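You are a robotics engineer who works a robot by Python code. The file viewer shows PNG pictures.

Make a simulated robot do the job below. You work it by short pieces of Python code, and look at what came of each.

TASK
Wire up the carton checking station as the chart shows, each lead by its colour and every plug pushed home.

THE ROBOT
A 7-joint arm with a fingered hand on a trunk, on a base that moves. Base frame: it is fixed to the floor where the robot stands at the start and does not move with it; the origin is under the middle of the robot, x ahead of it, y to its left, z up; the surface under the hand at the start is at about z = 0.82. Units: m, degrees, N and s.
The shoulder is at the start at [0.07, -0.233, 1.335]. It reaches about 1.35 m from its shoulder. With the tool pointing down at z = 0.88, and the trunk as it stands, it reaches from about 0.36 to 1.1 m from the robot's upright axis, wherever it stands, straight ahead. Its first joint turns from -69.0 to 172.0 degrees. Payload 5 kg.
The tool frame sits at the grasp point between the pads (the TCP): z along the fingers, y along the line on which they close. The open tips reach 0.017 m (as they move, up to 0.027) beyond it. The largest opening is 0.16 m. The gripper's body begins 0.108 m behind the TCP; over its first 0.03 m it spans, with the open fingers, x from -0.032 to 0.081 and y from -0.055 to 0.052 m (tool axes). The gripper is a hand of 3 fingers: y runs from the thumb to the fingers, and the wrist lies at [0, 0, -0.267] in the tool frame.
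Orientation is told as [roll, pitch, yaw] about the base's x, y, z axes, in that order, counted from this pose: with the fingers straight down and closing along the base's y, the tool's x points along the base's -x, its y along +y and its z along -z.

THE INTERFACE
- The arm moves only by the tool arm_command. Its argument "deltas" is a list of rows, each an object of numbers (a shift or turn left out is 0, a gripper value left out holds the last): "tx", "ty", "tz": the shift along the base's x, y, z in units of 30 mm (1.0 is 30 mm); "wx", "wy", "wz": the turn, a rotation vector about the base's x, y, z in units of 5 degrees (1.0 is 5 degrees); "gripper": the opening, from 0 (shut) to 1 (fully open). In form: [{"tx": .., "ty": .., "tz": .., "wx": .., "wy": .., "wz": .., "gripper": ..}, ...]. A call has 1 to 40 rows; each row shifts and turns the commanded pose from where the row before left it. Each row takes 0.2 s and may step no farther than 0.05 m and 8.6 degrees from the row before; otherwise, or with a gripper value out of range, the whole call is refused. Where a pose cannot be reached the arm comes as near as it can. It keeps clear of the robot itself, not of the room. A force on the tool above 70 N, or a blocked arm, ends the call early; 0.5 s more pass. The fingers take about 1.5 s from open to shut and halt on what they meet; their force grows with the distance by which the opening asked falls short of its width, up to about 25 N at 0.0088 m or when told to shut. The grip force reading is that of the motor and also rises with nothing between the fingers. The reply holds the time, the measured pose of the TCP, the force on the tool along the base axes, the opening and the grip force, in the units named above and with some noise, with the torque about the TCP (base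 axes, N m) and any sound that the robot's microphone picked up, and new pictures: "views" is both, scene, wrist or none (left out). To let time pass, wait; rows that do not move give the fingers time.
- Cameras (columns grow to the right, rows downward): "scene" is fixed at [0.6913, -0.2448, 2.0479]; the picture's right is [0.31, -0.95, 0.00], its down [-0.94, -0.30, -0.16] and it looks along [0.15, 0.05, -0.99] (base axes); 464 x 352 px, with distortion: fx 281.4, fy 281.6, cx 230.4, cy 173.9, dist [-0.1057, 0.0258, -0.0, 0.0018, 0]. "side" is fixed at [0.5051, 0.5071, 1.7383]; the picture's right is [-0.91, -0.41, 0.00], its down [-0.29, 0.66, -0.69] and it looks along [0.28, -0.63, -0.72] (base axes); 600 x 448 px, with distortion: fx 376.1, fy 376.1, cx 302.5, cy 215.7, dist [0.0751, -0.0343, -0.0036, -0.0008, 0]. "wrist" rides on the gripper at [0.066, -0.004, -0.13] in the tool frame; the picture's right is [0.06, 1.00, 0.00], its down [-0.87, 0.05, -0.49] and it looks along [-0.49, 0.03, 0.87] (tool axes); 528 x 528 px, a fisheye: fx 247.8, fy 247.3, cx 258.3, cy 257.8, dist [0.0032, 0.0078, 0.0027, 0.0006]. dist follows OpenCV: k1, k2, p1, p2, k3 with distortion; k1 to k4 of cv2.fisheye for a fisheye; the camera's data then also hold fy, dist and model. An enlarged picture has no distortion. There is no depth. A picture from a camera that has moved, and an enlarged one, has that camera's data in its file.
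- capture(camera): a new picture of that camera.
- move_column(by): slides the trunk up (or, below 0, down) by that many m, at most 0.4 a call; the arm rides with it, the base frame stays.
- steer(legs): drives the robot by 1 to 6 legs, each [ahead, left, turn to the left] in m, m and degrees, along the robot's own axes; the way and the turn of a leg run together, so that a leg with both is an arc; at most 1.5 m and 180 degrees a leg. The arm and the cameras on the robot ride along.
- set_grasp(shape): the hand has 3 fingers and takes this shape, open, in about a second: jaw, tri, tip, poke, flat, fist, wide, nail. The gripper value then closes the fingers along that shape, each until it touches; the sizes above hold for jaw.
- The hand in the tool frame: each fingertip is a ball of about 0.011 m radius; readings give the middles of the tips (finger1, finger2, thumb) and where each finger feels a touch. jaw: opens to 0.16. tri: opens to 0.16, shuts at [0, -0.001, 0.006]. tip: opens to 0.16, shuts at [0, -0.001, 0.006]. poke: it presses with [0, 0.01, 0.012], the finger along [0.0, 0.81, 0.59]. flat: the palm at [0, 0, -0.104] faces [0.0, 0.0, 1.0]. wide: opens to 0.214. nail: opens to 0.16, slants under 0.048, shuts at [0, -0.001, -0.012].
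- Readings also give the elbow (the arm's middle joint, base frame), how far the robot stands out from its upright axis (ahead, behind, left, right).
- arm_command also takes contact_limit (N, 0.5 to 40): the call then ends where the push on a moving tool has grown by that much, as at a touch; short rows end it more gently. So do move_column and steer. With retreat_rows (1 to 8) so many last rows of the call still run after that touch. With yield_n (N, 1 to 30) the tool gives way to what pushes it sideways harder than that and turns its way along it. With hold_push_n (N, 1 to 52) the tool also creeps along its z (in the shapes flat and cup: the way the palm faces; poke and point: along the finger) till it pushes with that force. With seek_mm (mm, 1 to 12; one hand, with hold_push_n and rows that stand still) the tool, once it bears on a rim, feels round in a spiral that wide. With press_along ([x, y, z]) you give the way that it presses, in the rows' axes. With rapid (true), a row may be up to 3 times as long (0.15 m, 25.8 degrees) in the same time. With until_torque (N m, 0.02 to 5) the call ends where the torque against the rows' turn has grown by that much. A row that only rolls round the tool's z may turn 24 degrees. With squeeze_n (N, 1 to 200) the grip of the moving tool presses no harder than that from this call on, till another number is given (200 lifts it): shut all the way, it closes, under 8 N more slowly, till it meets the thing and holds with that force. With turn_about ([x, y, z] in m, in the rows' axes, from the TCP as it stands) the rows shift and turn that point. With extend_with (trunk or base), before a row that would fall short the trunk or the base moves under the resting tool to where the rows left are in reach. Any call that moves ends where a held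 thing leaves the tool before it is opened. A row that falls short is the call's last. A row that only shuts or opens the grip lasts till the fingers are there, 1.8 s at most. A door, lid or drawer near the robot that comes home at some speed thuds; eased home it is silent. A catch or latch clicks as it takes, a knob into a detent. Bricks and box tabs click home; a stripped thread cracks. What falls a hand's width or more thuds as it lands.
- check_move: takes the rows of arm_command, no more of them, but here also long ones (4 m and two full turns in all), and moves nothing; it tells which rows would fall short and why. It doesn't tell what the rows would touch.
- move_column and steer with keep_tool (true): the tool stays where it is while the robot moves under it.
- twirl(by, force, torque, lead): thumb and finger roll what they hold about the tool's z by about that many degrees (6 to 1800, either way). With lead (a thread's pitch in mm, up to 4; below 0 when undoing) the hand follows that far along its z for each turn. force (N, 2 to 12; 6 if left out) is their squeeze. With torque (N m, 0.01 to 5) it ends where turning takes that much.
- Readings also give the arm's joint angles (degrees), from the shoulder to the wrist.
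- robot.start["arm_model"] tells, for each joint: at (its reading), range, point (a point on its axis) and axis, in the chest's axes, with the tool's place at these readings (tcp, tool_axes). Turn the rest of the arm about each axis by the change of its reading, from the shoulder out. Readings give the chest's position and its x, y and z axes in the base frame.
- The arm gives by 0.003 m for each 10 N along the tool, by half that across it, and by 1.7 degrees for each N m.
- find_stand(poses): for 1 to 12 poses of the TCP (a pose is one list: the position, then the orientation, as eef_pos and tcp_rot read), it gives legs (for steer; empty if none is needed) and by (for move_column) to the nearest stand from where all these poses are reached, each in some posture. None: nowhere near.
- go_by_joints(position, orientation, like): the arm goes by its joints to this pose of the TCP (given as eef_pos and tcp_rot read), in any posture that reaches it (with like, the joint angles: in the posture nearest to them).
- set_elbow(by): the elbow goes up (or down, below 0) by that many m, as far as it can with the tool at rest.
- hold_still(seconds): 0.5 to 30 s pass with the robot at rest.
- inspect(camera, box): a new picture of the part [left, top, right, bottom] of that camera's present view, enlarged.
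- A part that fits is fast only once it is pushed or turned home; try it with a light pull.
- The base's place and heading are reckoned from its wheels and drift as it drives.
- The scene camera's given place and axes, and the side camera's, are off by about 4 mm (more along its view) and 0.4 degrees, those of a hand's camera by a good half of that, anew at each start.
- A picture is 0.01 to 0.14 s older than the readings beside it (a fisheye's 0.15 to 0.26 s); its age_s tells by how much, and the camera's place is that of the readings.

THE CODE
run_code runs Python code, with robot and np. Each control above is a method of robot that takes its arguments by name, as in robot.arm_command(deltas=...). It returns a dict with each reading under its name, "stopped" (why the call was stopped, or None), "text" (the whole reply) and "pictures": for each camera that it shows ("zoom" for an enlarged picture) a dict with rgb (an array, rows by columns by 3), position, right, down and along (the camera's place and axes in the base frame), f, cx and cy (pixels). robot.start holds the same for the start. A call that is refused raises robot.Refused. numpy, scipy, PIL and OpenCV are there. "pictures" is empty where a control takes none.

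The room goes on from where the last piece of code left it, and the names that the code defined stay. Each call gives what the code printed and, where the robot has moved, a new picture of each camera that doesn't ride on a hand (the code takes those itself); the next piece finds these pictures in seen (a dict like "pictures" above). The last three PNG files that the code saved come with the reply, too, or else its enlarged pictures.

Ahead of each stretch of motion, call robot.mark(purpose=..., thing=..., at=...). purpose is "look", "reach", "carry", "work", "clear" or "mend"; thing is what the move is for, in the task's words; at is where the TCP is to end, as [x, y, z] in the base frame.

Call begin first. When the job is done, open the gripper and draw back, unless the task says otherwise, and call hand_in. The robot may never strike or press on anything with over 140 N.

Request:
begin()

```text
The code runs in /workdir/runs/start0.
t: 0.0
eef_pos: [0.6804, 0.1412, 1.1475]
tcp_rot: [0.2, 0.0, 0.0]
wrist_force: [0.5, -0.4, -0.9]
ft_torque: [0.01, 0.0, 0.01]
opening: 0.1598
finger_force: 0.1
shape: jaw
fingertips: [[0.0152, 0.0906, 0.0076], [-0.0155, 0.0898, 0.0068], [-0.0003, -0.0918, 0.005]]
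joint angles: [116.7, 7.9, -102.9, 100.3, -76.2, 24.2, 92.3]
elbow: [0.577, -0.2752, 1.5807]
trunk travel left (down, up): [-0.725, 0.215]
robot x, y, heading: [0.0009, 0.0025, -0.1]
stands out: [0.731, 0.28, 0.28, 0.35]
chest position: [0.0061, -0.0022, 1.3343]
chest axes: [[1.0, 0.0, -0.0048], [0.0, 1.0, 0.0016], [0.0048, -0.0016, 1.0]]
at 0 s; pictures: scene, side
```

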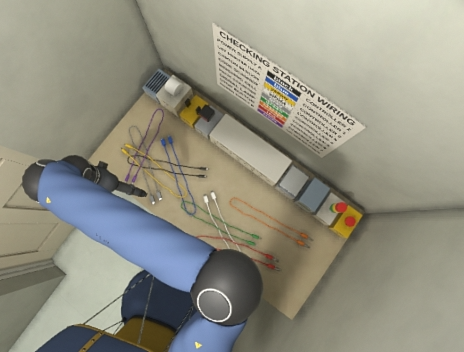

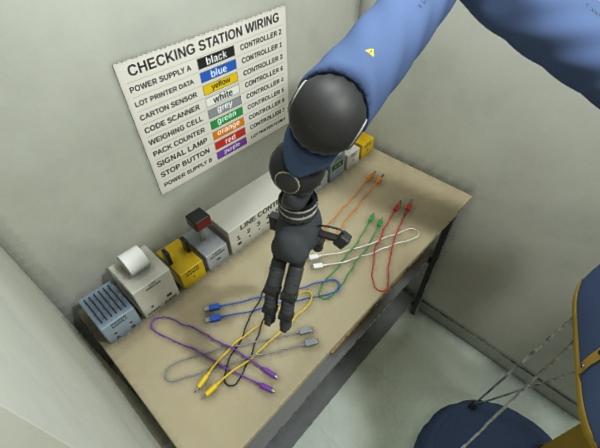

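```python
import numpy as np, cv2, json
from PIL import Image
print({k:v for k,v in robot.start.items() if k not in('pictures',)})
for k,p in robot.start['pictures'].items():
    print(k,{a:b for a,b in p.items() if a!='rgb'})
def save(p,name,scale=1):
    im=Image.fromarray(p['rgb'] if isinstance(p,dict) else p)
    if scale!=1: im=im.resize((int(im.width*scale),int(im.height*scale)),Image.LANCZOS)
    im.save(name)
r=robot.inspect(camera='side',box=[105,0,305,200])
print(r['text'])
p=r['pictures']['zoom']; print(p['rgb'].shape,{a:b for a,b in p.items() if a!='rgb'})
save(p,'chart.png')
r=robot.inspect(camera='scene',box=[100,60,370,320]); save(r['pictures']['zoom'],'sc1.png')
r=robot.capture(camera='wrist'); save(r['pictures']['wrist'],'w0.png'); print(r['text'])
```

```text
{'stopped': None, 'text': 't: 0.0\neef_pos: [0.6804, 0.1412, 1.1475]\ntcp_rot: [0.2, 0.0, 0.0]\nwrist_force: [0.5, -0.4, -0.9]\nft_torque: [0.01, 0.0, 0.01]\nopening: 0.1598\nfinger_force: 0.1\nshape: jaw\nfingertips: [[0.0152, 0.0906, 0.0076], [-0.0155, 0.0898, 0.0068], [-0.0003, -0.0918, 0.005]]\njoint angles: [116.7, 7.9, -102.9, 100.3, -76.2, 24.2, 92.3]\nelbow: [0.577, -0.2752, 1.5807]\ntrunk travel left (down, up): [-0.725, 0.215]\nrobot x, y, heading: [0.0009, 0.0025, -0.1]\nstands out: [0.731, 0.28, 0.28, 0.35]\nchest position: [0.0061, -0.0022, 1.3343]\nchest axes: [[1.0, 0.0, -0.0048], [0.0, 1.0, 0.0016], [0.0048, -0.0016, 1.0]]', 't': 0.0, 'eef_pos': [0.6804, 0.1412, 1.1475], 'tcp_rot': [0.2, 0.0, 0.0], 'wrist_force': [0.5, -0.4, -0.9], 'ft_torque': [0.01, 0.0, 0.01], 'opening': 0.1598, 'finger_force': 0.1, 'shape': 'jaw', 'fingertips': [[0.0152, 0.0906, 0.0076], [-0.0155, 0.0898, 0.0068], [-0.0003, -0.0918, 0.005]], 'joint angles': [116.7, 7.9, -102.9, 100.3, -76.2, 24.2, 92.3], 'elbow':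 [0.577, -0.2752, 1.5807], 'trunk travel left (down, up)': [-0.725, 0.215], 'robot x, y, heading': [0.0009, 0.0025, -0.1], 'stands out': [0.731, 0.28, 0.28, 0.35], 'chest position': [0.0061, -0.0022, 1.3343], 'chest axes': [[1.0, 0.0, -0.0048], [0.0, 1.0, 0.0016], [0.0048, -0.0016, 1.0]], 'arm_model': {'at': [116.71, 7.87, -102.95, 100.28, -76.24, 24.19, 92.34], 'range': [[-66.0, 170.0], [-23.0, 147.0], [-147.0, 147.0], [2.0, 144.0], [-84.0, 84.0], [-115.0, 115.0], [-172.0, 172.0]], 'point': [[0.0636, -0.1432, 0.0011], [0.0636, -0.2311, 0.0012], [0.2124, -0.2541, 0.077], [0.5677, -0.2713, 0.2484], [0.6272, 0.1433, 0.1715], [0.6665, 0.1447, 0.0858], [0.667, 0.1446, 0.0308]], 'axis': [[0.0, -1.0, 0.0016], [0.4537, -0.0014, -0.8911], [0.8827, -0.1362, 0.4497], [-0.4149, 0.2233, 0.882], [0.9079, 0.0381, 0.4174], [-0.0408, 0.9992, -0.0024], [0.0085, -0.0021, -1.0]], 'slides': [False, False, False, False, False, False, False], 'tcp': [0.6688, 0.1442, -0.1809], 'tool_axes': [[-1.0, -0.0001, -0.0085], [-0.0001, 1.0, -0.0021], [0.0085, -0.0021, -1.0]]}}
scene {'position': array([ 0.6913, -0.2448,  2.0479]), 'right': array([ 0.3083, -0.9513,  0.    ]), 'down': array([-0.9393, -0.3044, -0.1585]), 'along': array([ 0.1508,  0.0489, -0.9874]), 'f': 281.4, 'cx': 230.4, 'cy': 173.9, 'fy': 281.6, 'dist': array([-0.1057,  0.0258, -0.    ,  0.0018,  0.    ]), 'model': 'radial', 'age_s': 0.084}
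wrist {'position': array([0.6135, 0.1357, 1.2777]), 'right': array([-0.0612,  0.9982,  0.0018]), 'down': array([0.8701, 0.0525, 0.4901]), 'along': array([ 0.4891,  0.0315, -0.8717]), 'f': 247.8, 'cx': 258.3, 'cy': 257.8, 'fy': 247.3, 'dist': array([0.0032, 0.0078, 0.0027, 0.0006]), 'model': 'fisheye', 'age_s': 0.153}
side {'position': array([0.5051, 0.5071, 1.7383]), 'right': array([-0.9131, -0.4077,  0.    ]), 'down': array([-0.294 ,  0.6586, -0.6927]), 'along': array([ 0.2824, -0.6325, -0.7212]), 'f': 376.1, 'cx': 302.5, 'cy': 215.7, 'fy': 376.1, 'dist': array([ 0.0751, -0.0343, -0.0036, -0.0008,  0.    ]), 'model': 'radial', 'age_s': 0.116}
2.29 times; it has an f, cx and cy of its own
(447, 600, 3) {'position': array([0.5051, 0.5071, 1.7383]), 'right': array([-0.9131, -0.4077,  0.    ]), 'down': array([-0.294 ,  0.6586, -0.6927]), 'along': array([ 0.2824, -0.6325, -0.7212]), 'f': 861.2, 'cx': 518.8, 'cy': 481.2, 'age_s': 0.116}
taken
at 0 s; pictures: chart.png, sc1.png, w0.png
```

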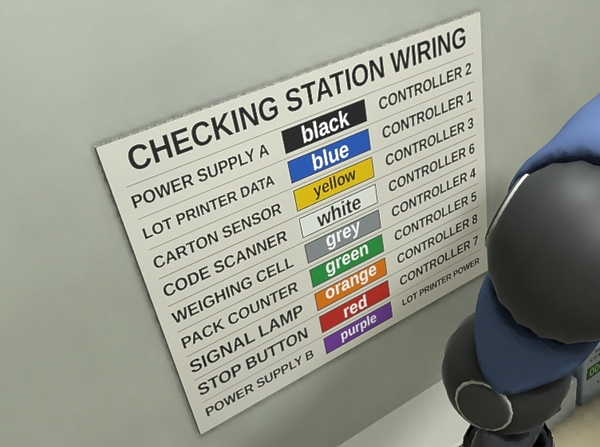

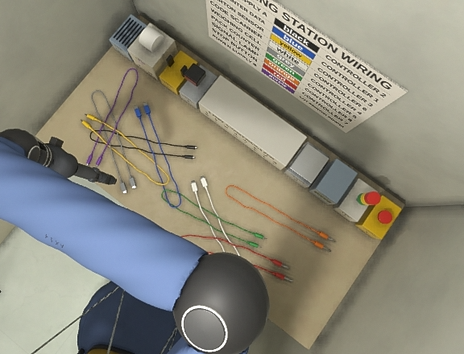

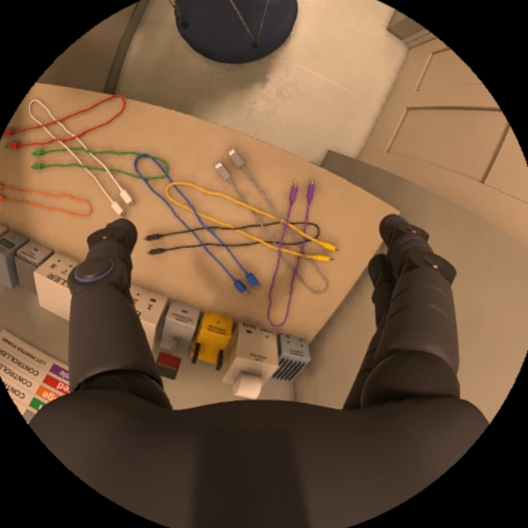

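```python
def zoom(cam,box,name=None,scale=1):
    r=robot.inspect(camera=cam,box=[int(b) for b in box]); p=r['pictures']['zoom']
    if name: save(p,name,scale)
    return p
a=zoom('side',[65,235,205,345],'a.png',1.7)
b=zoom('side',[160,175,300,285],'b.png',1.7)
c=zoom('wrist',[130,270,330,420],'c.png',1.8)
print(c['rgb'].shape,{a:b for a,b in c.items() if a!='rgb'})
```

```text
(528, 528, 3) {'position': array([0.6135, 0.1357, 1.2777]), 'right': array([-0.0612,  0.9982,  0.0018]), 'down': array([0.8701, 0.0525, 0.4901]), 'along': array([ 0.4891,  0.0315, -0.8717]), 'f': 514.2, 'cx': 348.1, 'cy': 30.4, 'age_s': 0.153}
at 0 s; pictures: a.png, b.png, c.png
```

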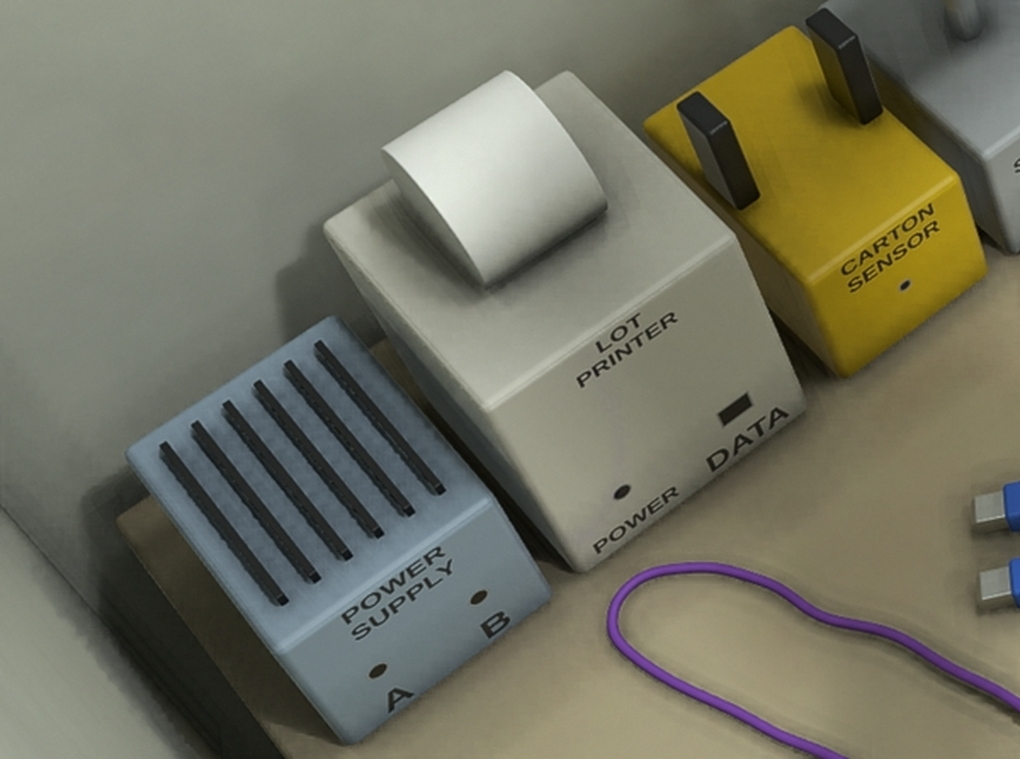

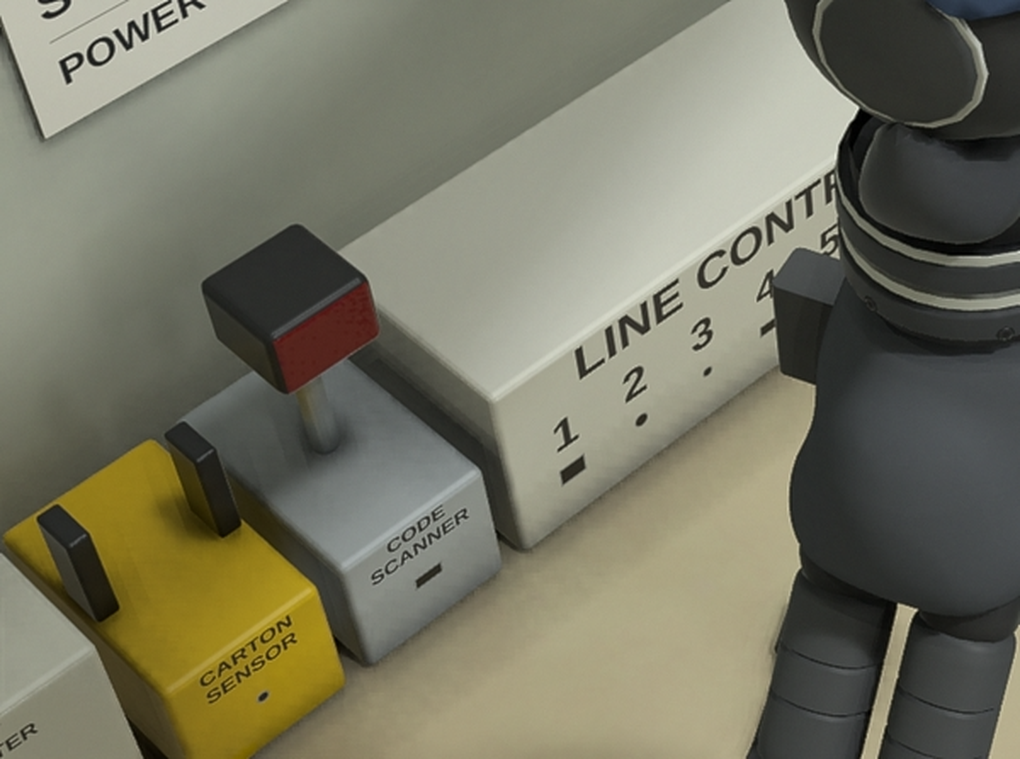

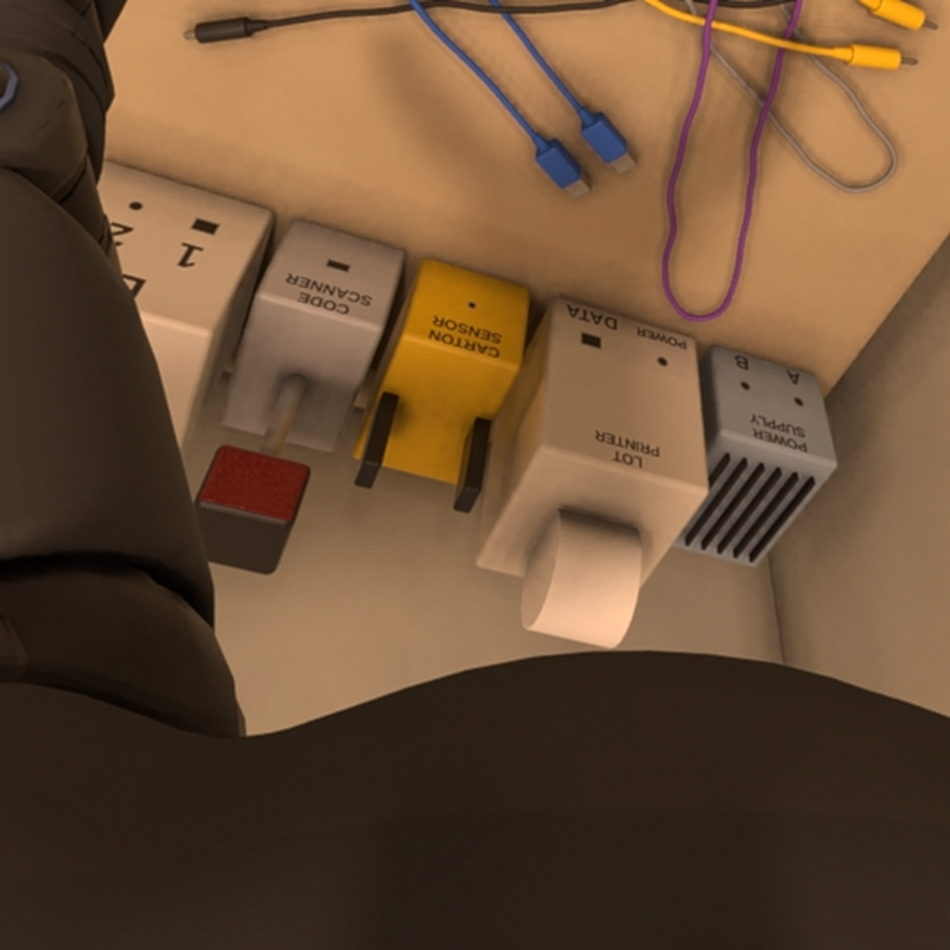

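```python
a=zoom('side',[140,290,330,420],'a.png',1.7)
b=zoom('side',[290,160,440,300],'b.png',1.7)
c=zoom('side',[300,120,400,200],'c.png',1.7)
```

```text
at 0 s; pictures: a.png, b.png, c.png
```

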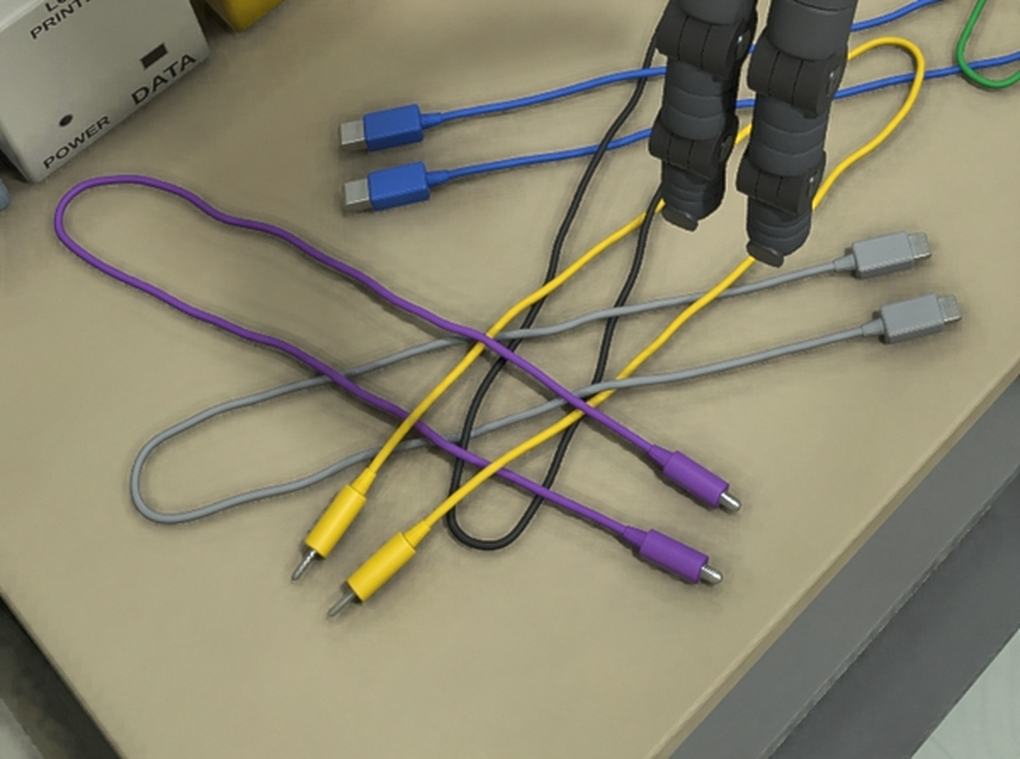

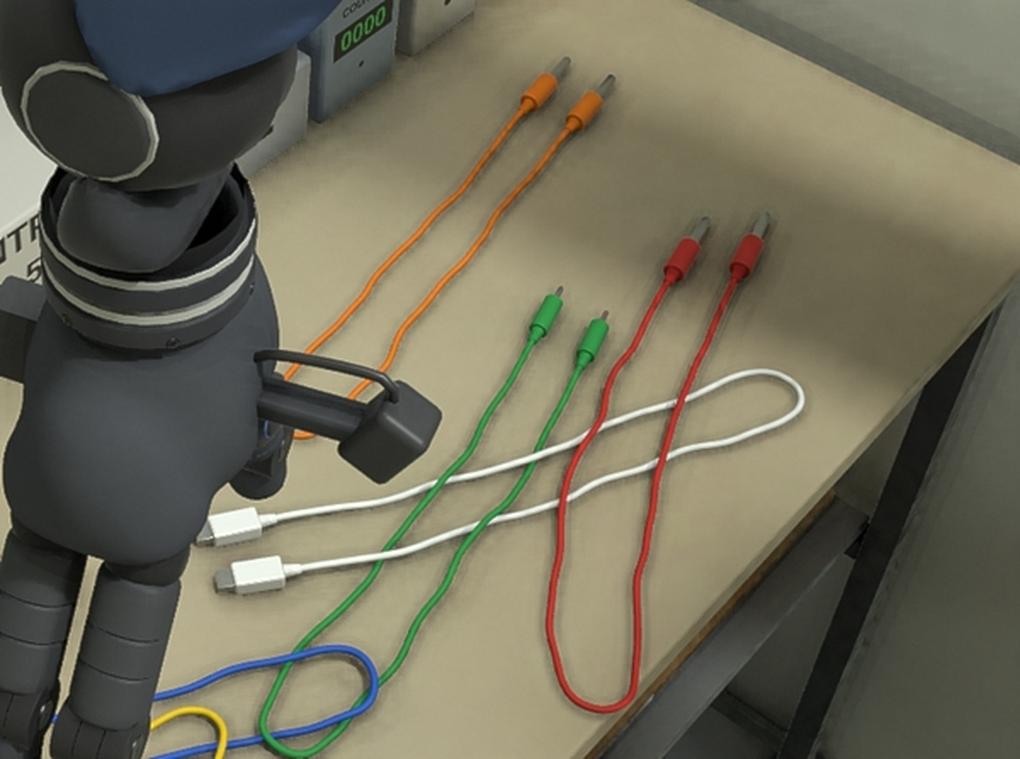

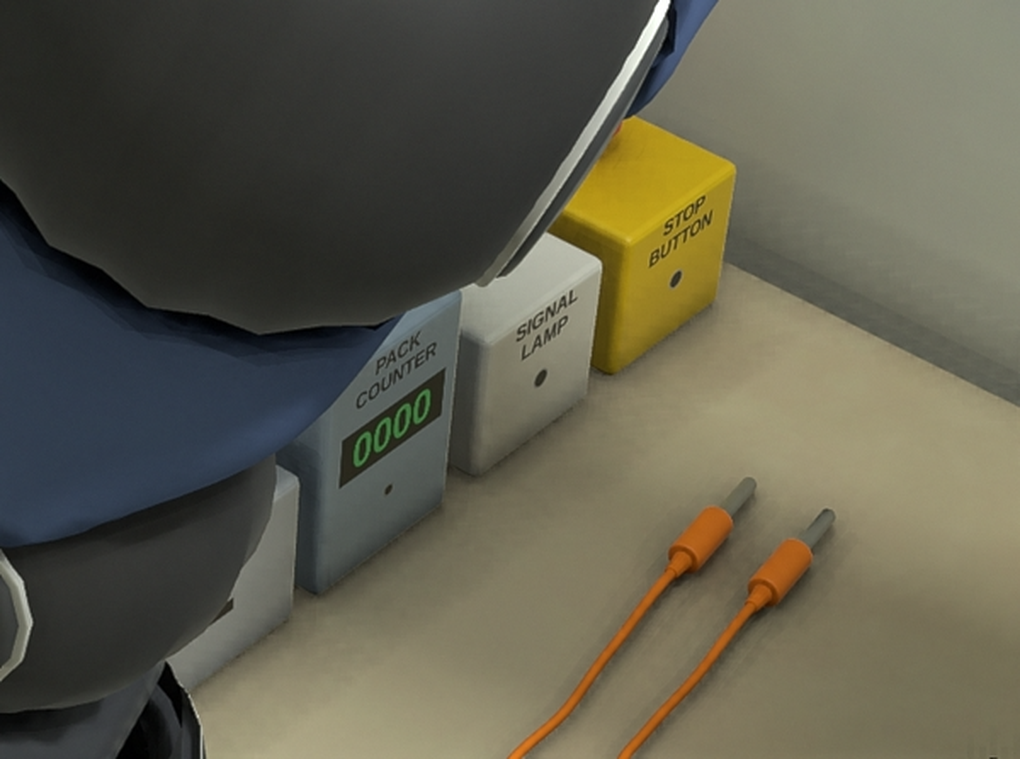

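```python
a=zoom('wrist',[130,140,350,330],'a.png',2)
b=zoom('wrist',[0,80,190,250],'b.png',2)
c=zoom('wrist',[0,210,180,350],'c.png',2)
```

```text
at 0 s; pictures: a.png, b.png, c.png
```

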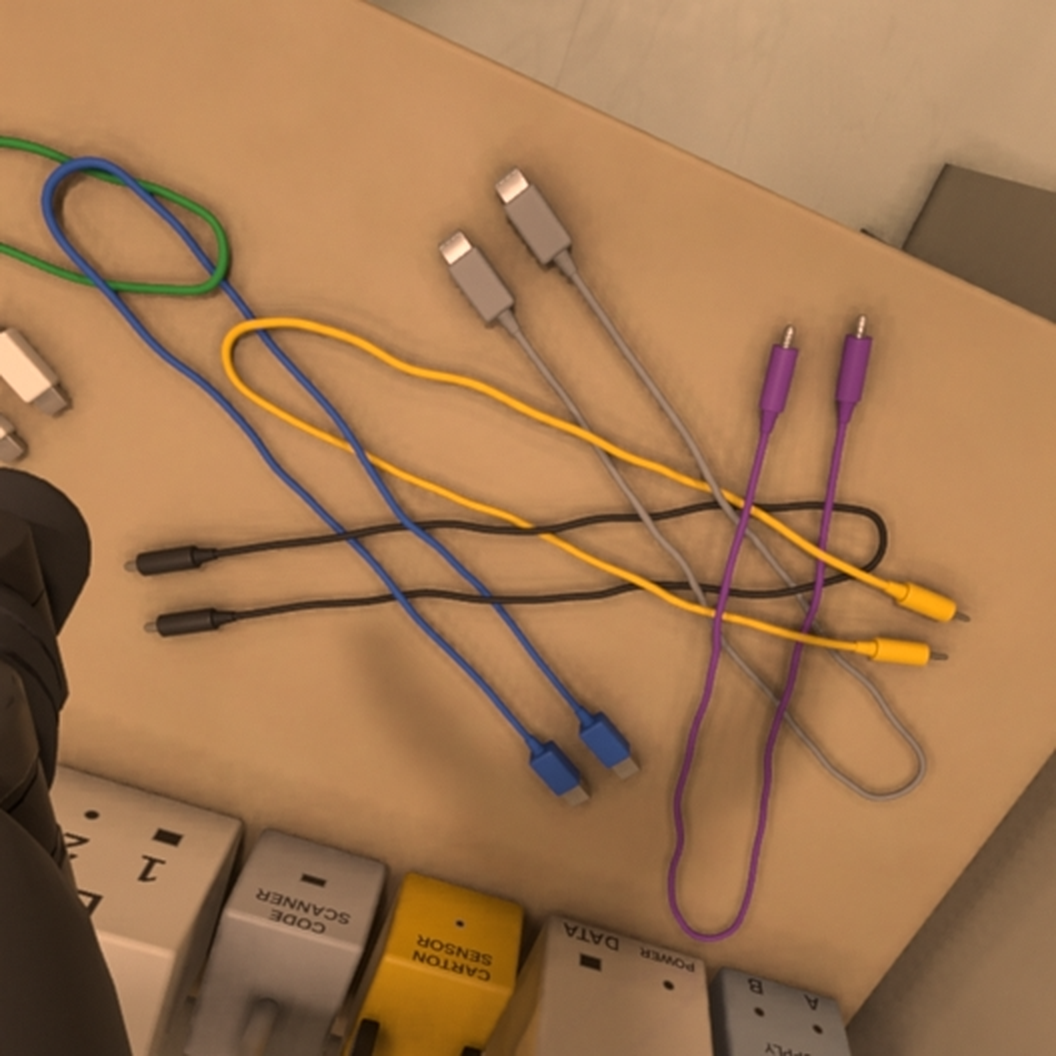

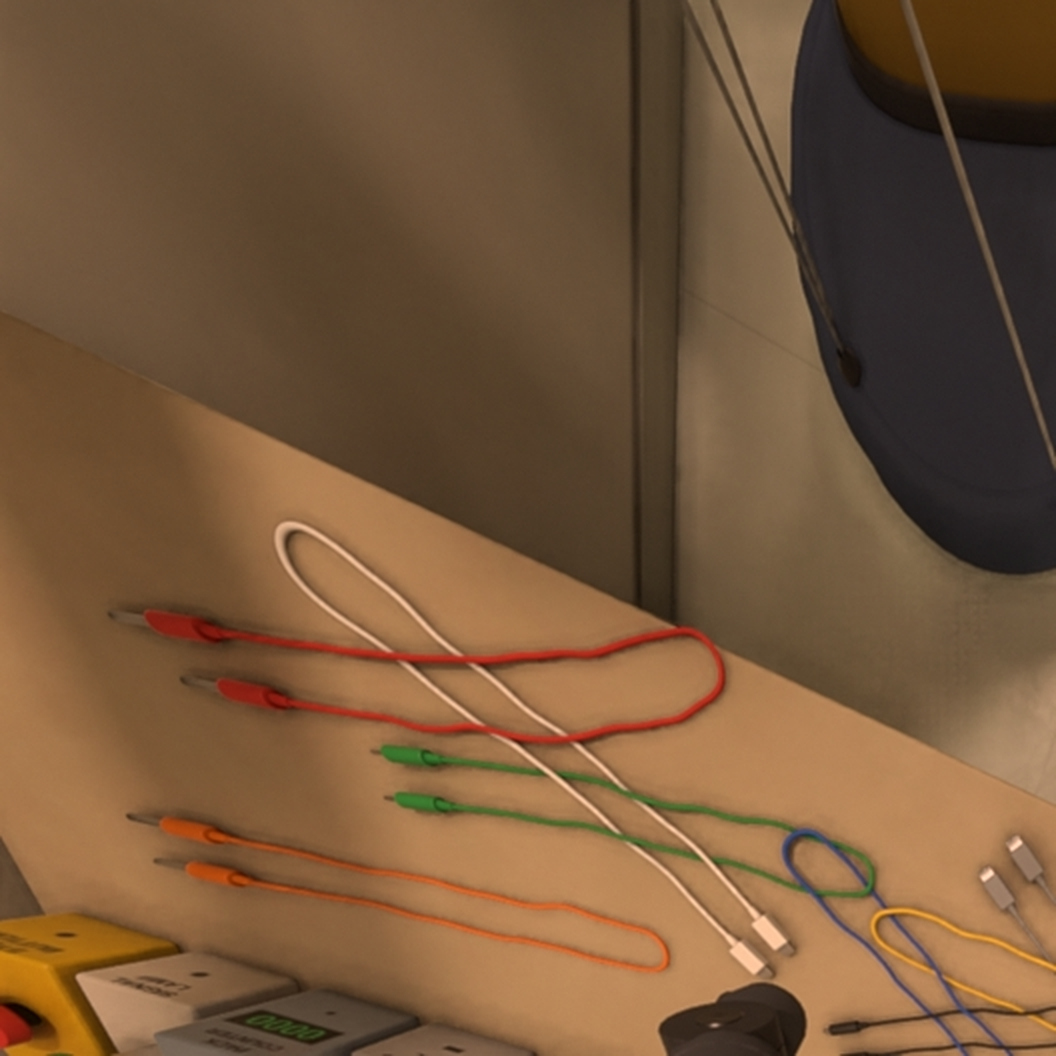

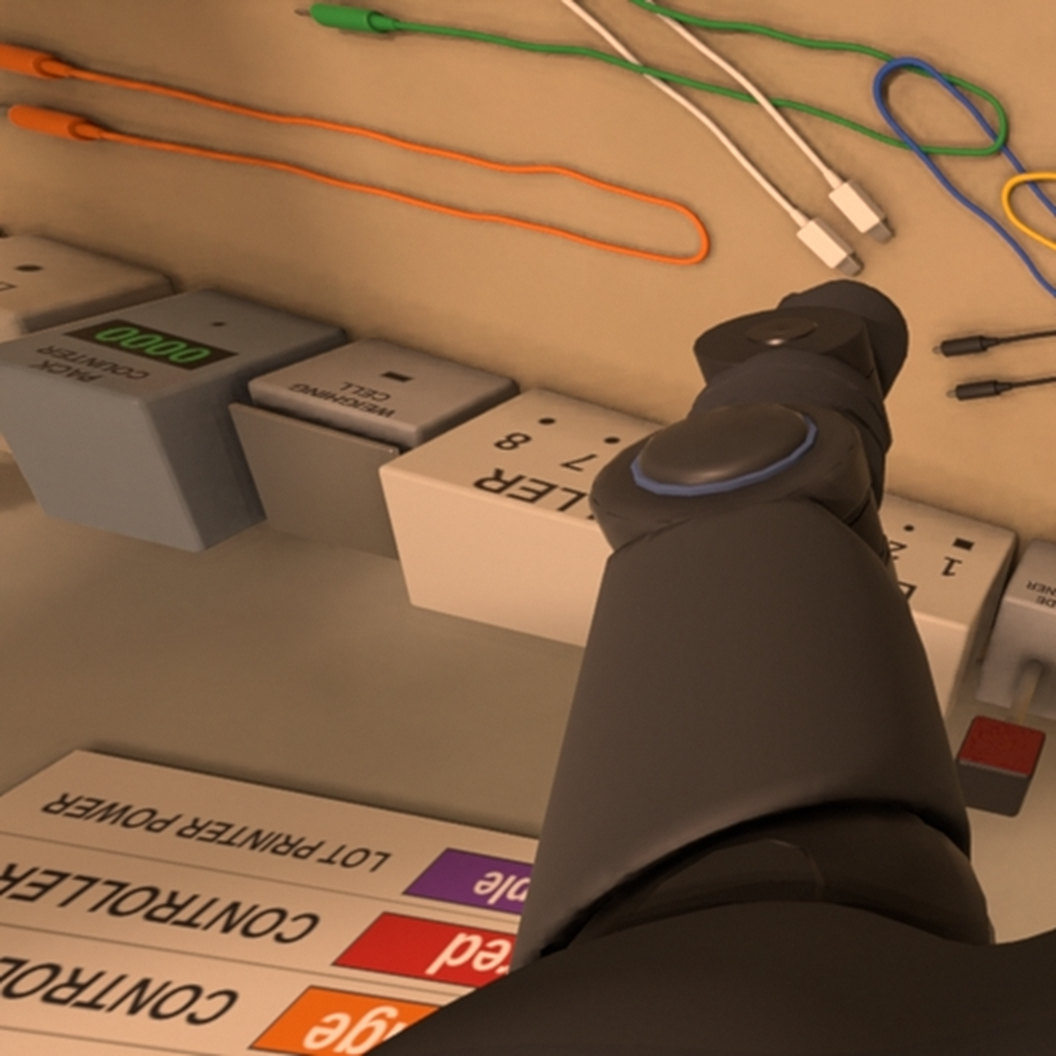

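```python
lib = r'''
import numpy as np, cv2
from PIL import Image, ImageDraw
from scipy.spatial.transform import Rotation as Rot
from scipy.optimize import least_squares
def camR(p): return np.array([p['right'],p['down'],p['along']],float)
def proj(p,X):
    X=np.asarray(X,float); sh=X.shape[:-1]; X=X.reshape(-1,3)
    c=(X-np.asarray(p['position']))@camR(p).T
    x=c[:,0]/c[:,2]; y=c[:,1]/c[:,2]
    m=p.get('model'); f=p['f']; fy=p.get('fy',f)
    if m=='fisheye':
        r=np.hypot(c[:,0],c[:,1]); th=np.arctan2(r,c[:,2]); k=p['dist']
        td=th*(1+k[0]*th**2+k[1]*th**4+k[2]*th**6+k[3]*th**8)
        x=c[:,0]/np.maximum(r,1e-9)*td; y=c[:,1]/np.maximum(r,1e-9)*td
    elif m=='radial':
        k1,k2,p1,p2,k3=p['dist']; r2=x*x+y*y; s=1+k1*r2+k2*r2**2+k3*r2**3
        x,y=x*s+2*p1*x*y+p2*(r2+2*x*x), y*s+p1*(r2+2*y*y)+2*p2*x*y
    return np.stack([f*x+p['cx'],fy*y+p['cy']],-1).reshape(sh+(2,))
def ray(p,uv):
    u,v=uv; m=p.get('model'); f=p['f']; fy=p.get('fy',f)
    K=np.array([[f,0,p['cx']],[0,fy,p['cy']],[0,0,1.]])
    if m=='fisheye': x,y=cv2.fisheye.undistortPoints(np.array([[[u,v]]],float),K,np.array(p['dist'],float))[0,0]
    elif m=='radial': x,y=cv2.undistortPoints(np.array([[[u,v]]],float),K,np.array(p['dist'],float))[0,0]
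    else: x,y=(u-p['cx'])/f,(v-p['cy'])/fy
    d=np.array([x,y,1.])@camR(p); return d/np.linalg.norm(d)
def hit(p,uv,n,d0):
    d=ray(p,uv); o=np.asarray(p['position']); n=np.asarray(n,float)
    return o+d*(d0-o@n)/(d@n)
def hitz(p,uv,z): return hit(p,uv,[0,0,1],z)
def tri(obs):
    A=np.zeros((3,3)); b=np.zeros(3)
    for p,uv in obs:
        d=ray(p,uv); M=np.eye(3)-np.outer(d,d); A+=M; b+=M@np.asarray(p['position'])
    X=np.linalg.solve(A,b)
    return X,[float(np.linalg.norm(np.cross(ray(p,uv),X-p['position']))) for p,uv in obs]
def warp(p,O,ex,ey,w,h,res):
    # picture of the plane O + i*res*ex + j*res*ey
    i,j=np.meshgrid(np.arange(w),np.arange(h))
    X=np.asarray(O)+i[...,None]*res*np.asarray(ex)+j[...,None]*res*np.asarray(ey)
    uv=proj(p,X).astype(np.float32)
    return cv2.remap(np.ascontiguousarray(p['rgb']),uv[...,0],uv[...,1],cv2.INTER_CUBIC)
R0=np.array([[-1,0,0],[0,1,0],[0,0,-1.]])
def rpy2R(r): return Rot.from_euler('xyz',r,degrees=True).as_matrix()@R0
def R2rpy(R): return Rot.from_matrix(R@R0.T).as_euler('xyz',degrees=True)
'''
open('lib.py','w').write(lib); exec(lib)
np.set_printoptions(precision=4,suppress=True,linewidth=160)
sA=zoom('side',[65,235,205,345]); sB=zoom('side',[160,175,300,285]); wA=zoom('wrist',[130,270,330,420])
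sC=zoom('side',[140,290,330,420]); wC=zoom('wrist',[130,140,350,330])
def S(p,u,v,s): return (p,((u+.5)/s-.5,(v+.5)/s-.5))
pts={
'A':[S(sA,378,671,1.7),S(wA,798,401,1.8)],
'B':[S(sA,478,597,1.7),S(wA,745,385,1.8)],
'PP':[S(sA,622,492,1.7),S(wA,662,361,1.8)],
'PD':[S(sA,735,409,1.7),S(wA,591,341,1.8)],
'CS':[S(sA,905,285,1.7),S(wA,472,305,1.8)],
'SC':[S(sB,428,575,1.7),S(wA,338,265,1.8)],
'1':[S(sB,573,469,1.7),S(wA,205,226,1.8)],
'2':[S(sB,641,420,1.7),S(wA,135,205,1.8)],
'pur1':[S(sC,739,508,1.7),S(wC,790,326,2)],
'pur2':[S(sC,721,580,1.7),S(wC,863,317,2)],
'yel1':[S(sC,294,578,1.7),S(wC,946,657,2)],
'yel2':[S(sC,330,615,1.7),S(wC,969,618,2)],
}
for k,o in pts.items(): print(k,*tri(o))
```

```text
A [1.1155 0.2842 0.8455] [0.001761941355897719, 0.0017619413558975746]
B [1.1021 0.2463 0.8458] [0.0015328302922869353, 0.0015328302922868518]
PP [1.0818 0.1892 0.8466] [0.0017398664868370731, 0.0017398664868369]
PD [1.0643 0.1421 0.8484] [0.0018748449906761673, 0.0018748449906764175]
CS [1.0371 0.0665 0.8491] [0.0016825503636005207, 0.0016825503636003403]
SC [ 1.0089 -0.0139  0.8496] [0.001431034319774281, 0.0014310343197739823]
1 [ 0.9802 -0.0876  0.8532] [0.0012825949968687017, 0.001282594996868635]
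2 [ 0.9671 -0.1253  0.8529] [0.0014965538589494904, 0.0014965538589494533]
pur1 [0.7021 0.2133 0.8156] [0.0018172202390894306, 0.0018172202390894059]
pur2 [0.6955 0.2444 0.8175] [0.002239837018436848, 0.0022398370184367328]
yel1 [0.8643 0.3183 0.817 ] [0.0018084481829504673, 0.001808448182950315]
yel2 [0.8409 0.3249 0.8174] [0.0015383435512154185, 0.0015383435512152787]
at 0 s; pictures: 016_zoom.png, 017_zoom.png, 018_zoom.png
```

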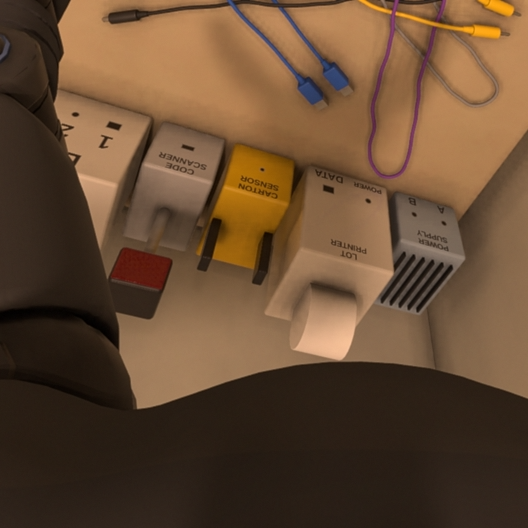

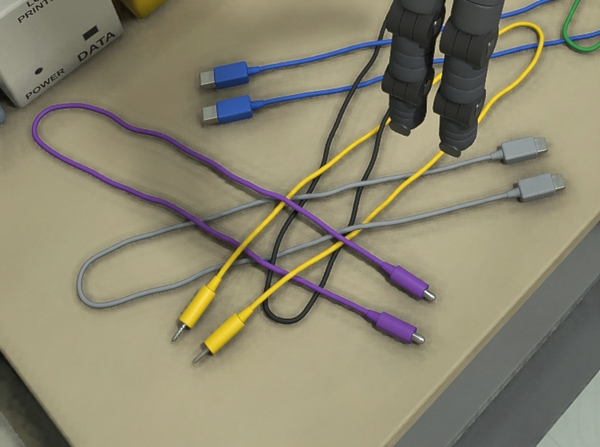

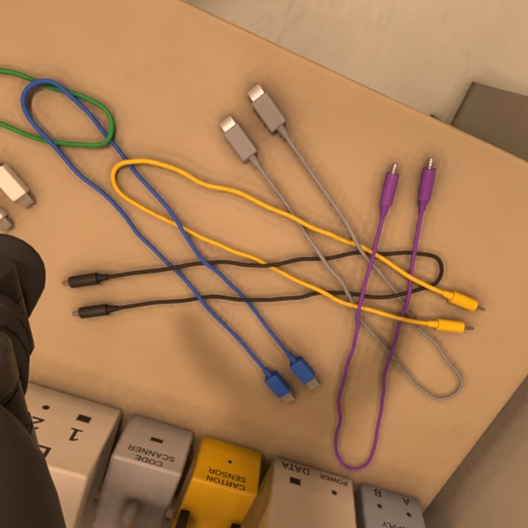

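```python
yawB=-19.9
nB=np.array([np.cos(np.radians(yawB)),np.sin(np.radians(yawB)),0]); lB=np.array([-nB[1],nB[0],0]); ez=np.array([0,0,1.])
print('n,l of sockets'); 
for k,o in pts.items():
    X=tri(o)[0]; print(k,round(X@nB,4),round(X@lB,4),round(X[2],4))
def tiles(cam,box,step):
    out=[]
    W,H={'side':(600,448),'scene':(464,352),'wrist':(528,528)}[cam]
    sx=step; sy=step*H/W
    x=box[0]
    while x<box[2]:
        y=box[1]
        while y<box[3]:
            x0=min(x,W-sx); y0=min(y,H-sy)
            out.append(zoom(cam,[x0,y0,x0+sx,y0+sy])); y+=sy*0.8
        x+=sx*0.8
    return out
def mosaic(ps,O,ex,ey,w,h,res):
    i,j=np.meshgrid(np.arange(w),np.arange(h))
    X=np.asarray(O)+i[...,None]*res*np.asarray(ex)+j[...,None]*res*np.asarray(ey)
    best=np.zeros((h,w)); img=np.zeros((h,w,3),np.uint8)
    for p in ps:
        uv=proj(p,X).astype(np.float32); H,W=p['rgb'].shape[:2]
        m=np.minimum(np.minimum(uv[...,0],W-1-uv[...,0]),np.minimum(uv[...,1],H-1-uv[...,1]))
        im=cv2.remap(np.ascontiguousarray(p['rgb']),uv[...,0],uv[...,1],cv2.INTER_CUBIC)
        k=m>best; img[k]=im[k]; best[k]=m[k]
    return img
def grid(img,l0,n0,res,step=0.05):
    im=Image.fromarray(img); d=ImageDraw.Draw(im); h,w=img.shape[:2]
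    for l in np.arange(np.floor(l0/step)*step,l0-w*res,-step):
        x=(l0-l)/res; d.line([x,0,x,8],fill=(255,0,0)); d.text((x-10,10),'%.2f'%l,fill=(255,0,0))
    for n in np.arange(np.floor(n0/step)*step,n0-h*res,-step):
        y=(n0-n)/res; d.line([0,y,8,y],fill=(255,0,0)); d.text((10,y-5),'%.2f'%n,fill=(255,0,0))
    return im
def topmap(ps,name,l0=0.75,n0=1.0,l1=-0.5,n1=0.48,res=0.0008,z=0.82,step=0.05):
    img=mosaic(ps,l0*lB+n0*nB+z*ez,-lB,-nB,int((l0-l1)/res),int((n0-n1)/res),res)
    grid(img,l0,n0,res,step).save(name); return img
sc0=tiles('scene',[90,70,370,310],100)
si0=tiles('side',[70,130,480,440],150)
topmap(sc0,'a.png'); topmap(si0,'b.png')
ch=zoom('side',[105,0,305,200])
src=np.float32([[96,147],[479,12],[487,272],[199,434]]); dst=np.float32([[0,0],[900,0],[900,600],[0,600]])
save(cv2.warpPerspective(ch['rgb'],cv2.getPerspectiveTransform(src,dst),(900,600),flags=cv2.INTER_CUBIC),'c.png')
```

```text
n,l of sockets
A 0.9521 0.6469 0.8455
B 0.9525 0.6068 0.8458
PP 0.9528 0.5461 0.8466
PD 0.9524 0.4958 0.8484
CS 0.9525 0.4155 0.8491
SC 0.9534 0.3303 0.8496
1 0.9515 0.2513 0.8532
2 0.952 0.2114 0.8529
pur1 0.5876 0.4395 0.8156
pur2 0.5708 0.4666 0.8175
yel1 0.7043 0.5935 0.817
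yel2 0.6801 0.5917 0.8174
at 0 s; pictures: a.png, b.png, c.png
```

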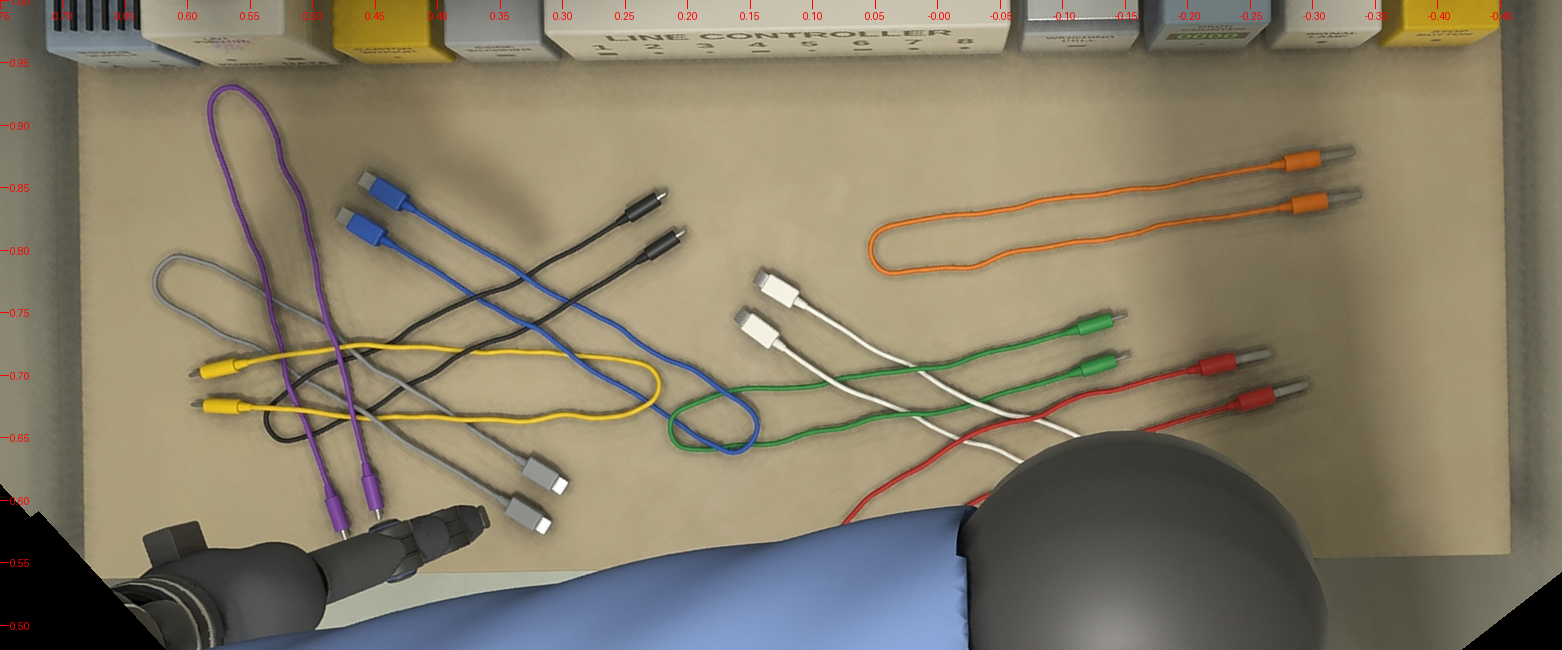

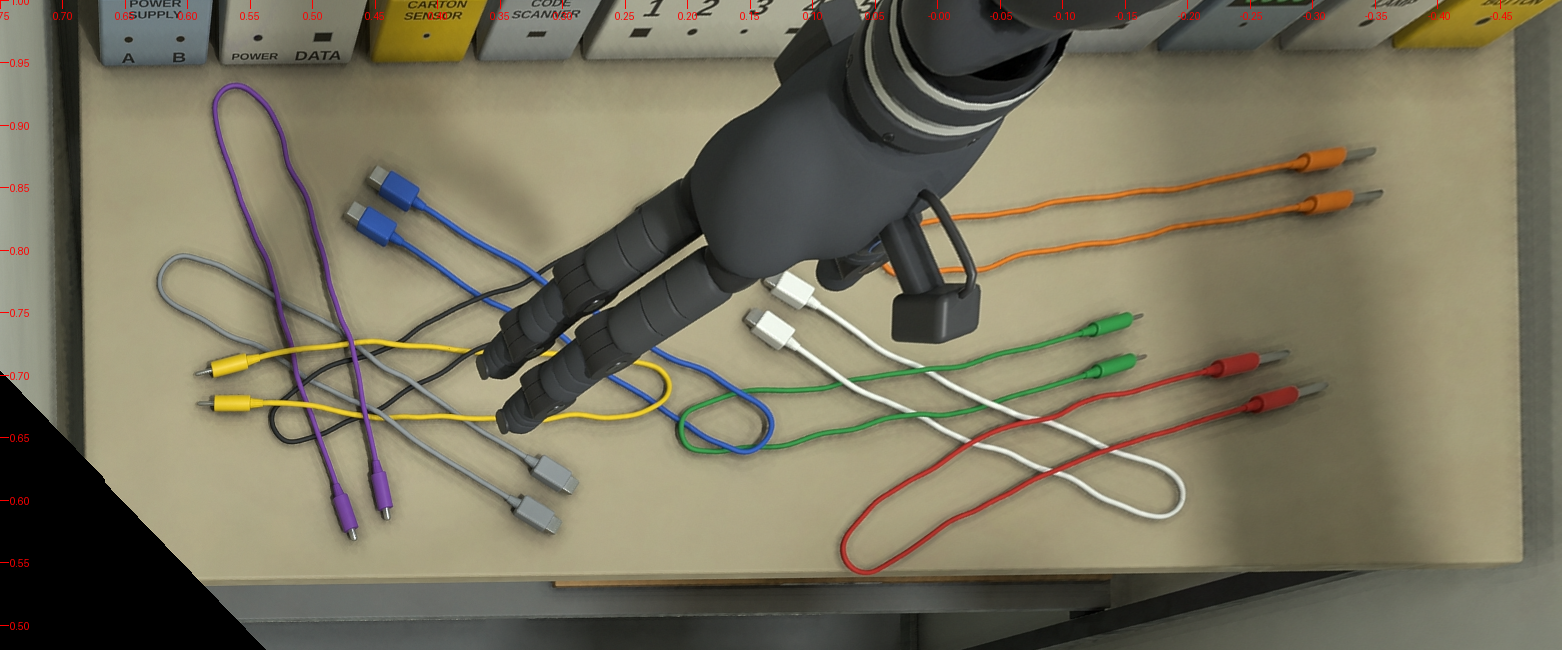

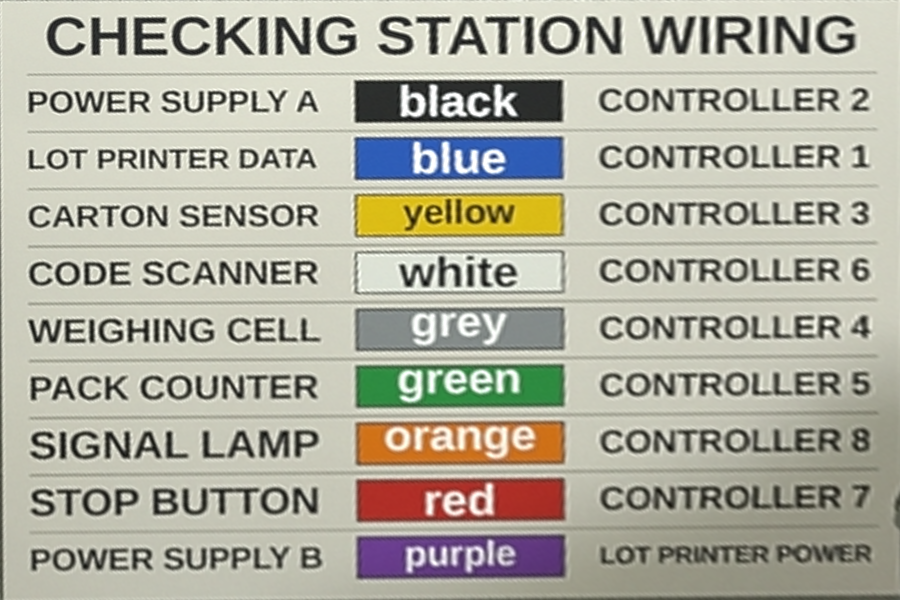

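```python
SIDE=robot.start['pictures']['side']; SCENE=robot.start['pictures']['scene']
def B(n,l,z): return n*nB+l*lB+z*ez
def nlz(X): X=np.asarray(X); return np.array([X@nB,X@lB,X[2]])
def zat(cam,X,half,name=None,scale=1,base=None):
    if base is None: base={'side':SIDE,'scene':SCENE}.get(cam) or robot.capture(camera='wrist')['pictures']['wrist']
    u,v=proj(base,X); H,W=base['rgb'].shape[:2]; hy=half*H/W
    u=min(max(u,half),W-half); v=min(max(v,hy),H-hy)
    return zoom(cam,[round(u-half),round(v-hy),round(u+half),round(v+hy)],name,scale)
def sheet(ims,name,cols=2,scale=1):
    ims=[i['rgb'] if isinstance(i,dict) else np.asarray(i) for i in ims]
    h=max(i.shape[0] for i in ims); w=max(i.shape[1] for i in ims); rows=(len(ims)+cols-1)//cols
    o=np.zeros((rows*h,cols*w,3),np.uint8)
    for k,i in enumerate(ims): o[k//cols*h:k//cols*h+i.shape[0],k%cols*w:k%cols*w+i.shape[1]]=i
    save(o,name,scale)
sheet([zat('side',B(.84,.44,.82),25),zat('side',B(.6,.32,.82),25),zat('side',B(.76,.14,.82),25),zat('side',B(.952,.5,.85),25)],'a.png',scale=1.3)
sheet([zat('side',B(.952,.33,.85),25),zat('side',B(.952,.23,.85),25),zat('side',B(.67,.18,.82),30),zat('side',B(.69,.49,.82),40)],'b.png',scale=1.3)
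```

```text
at 0 s; pictures: a.png, b.png
```

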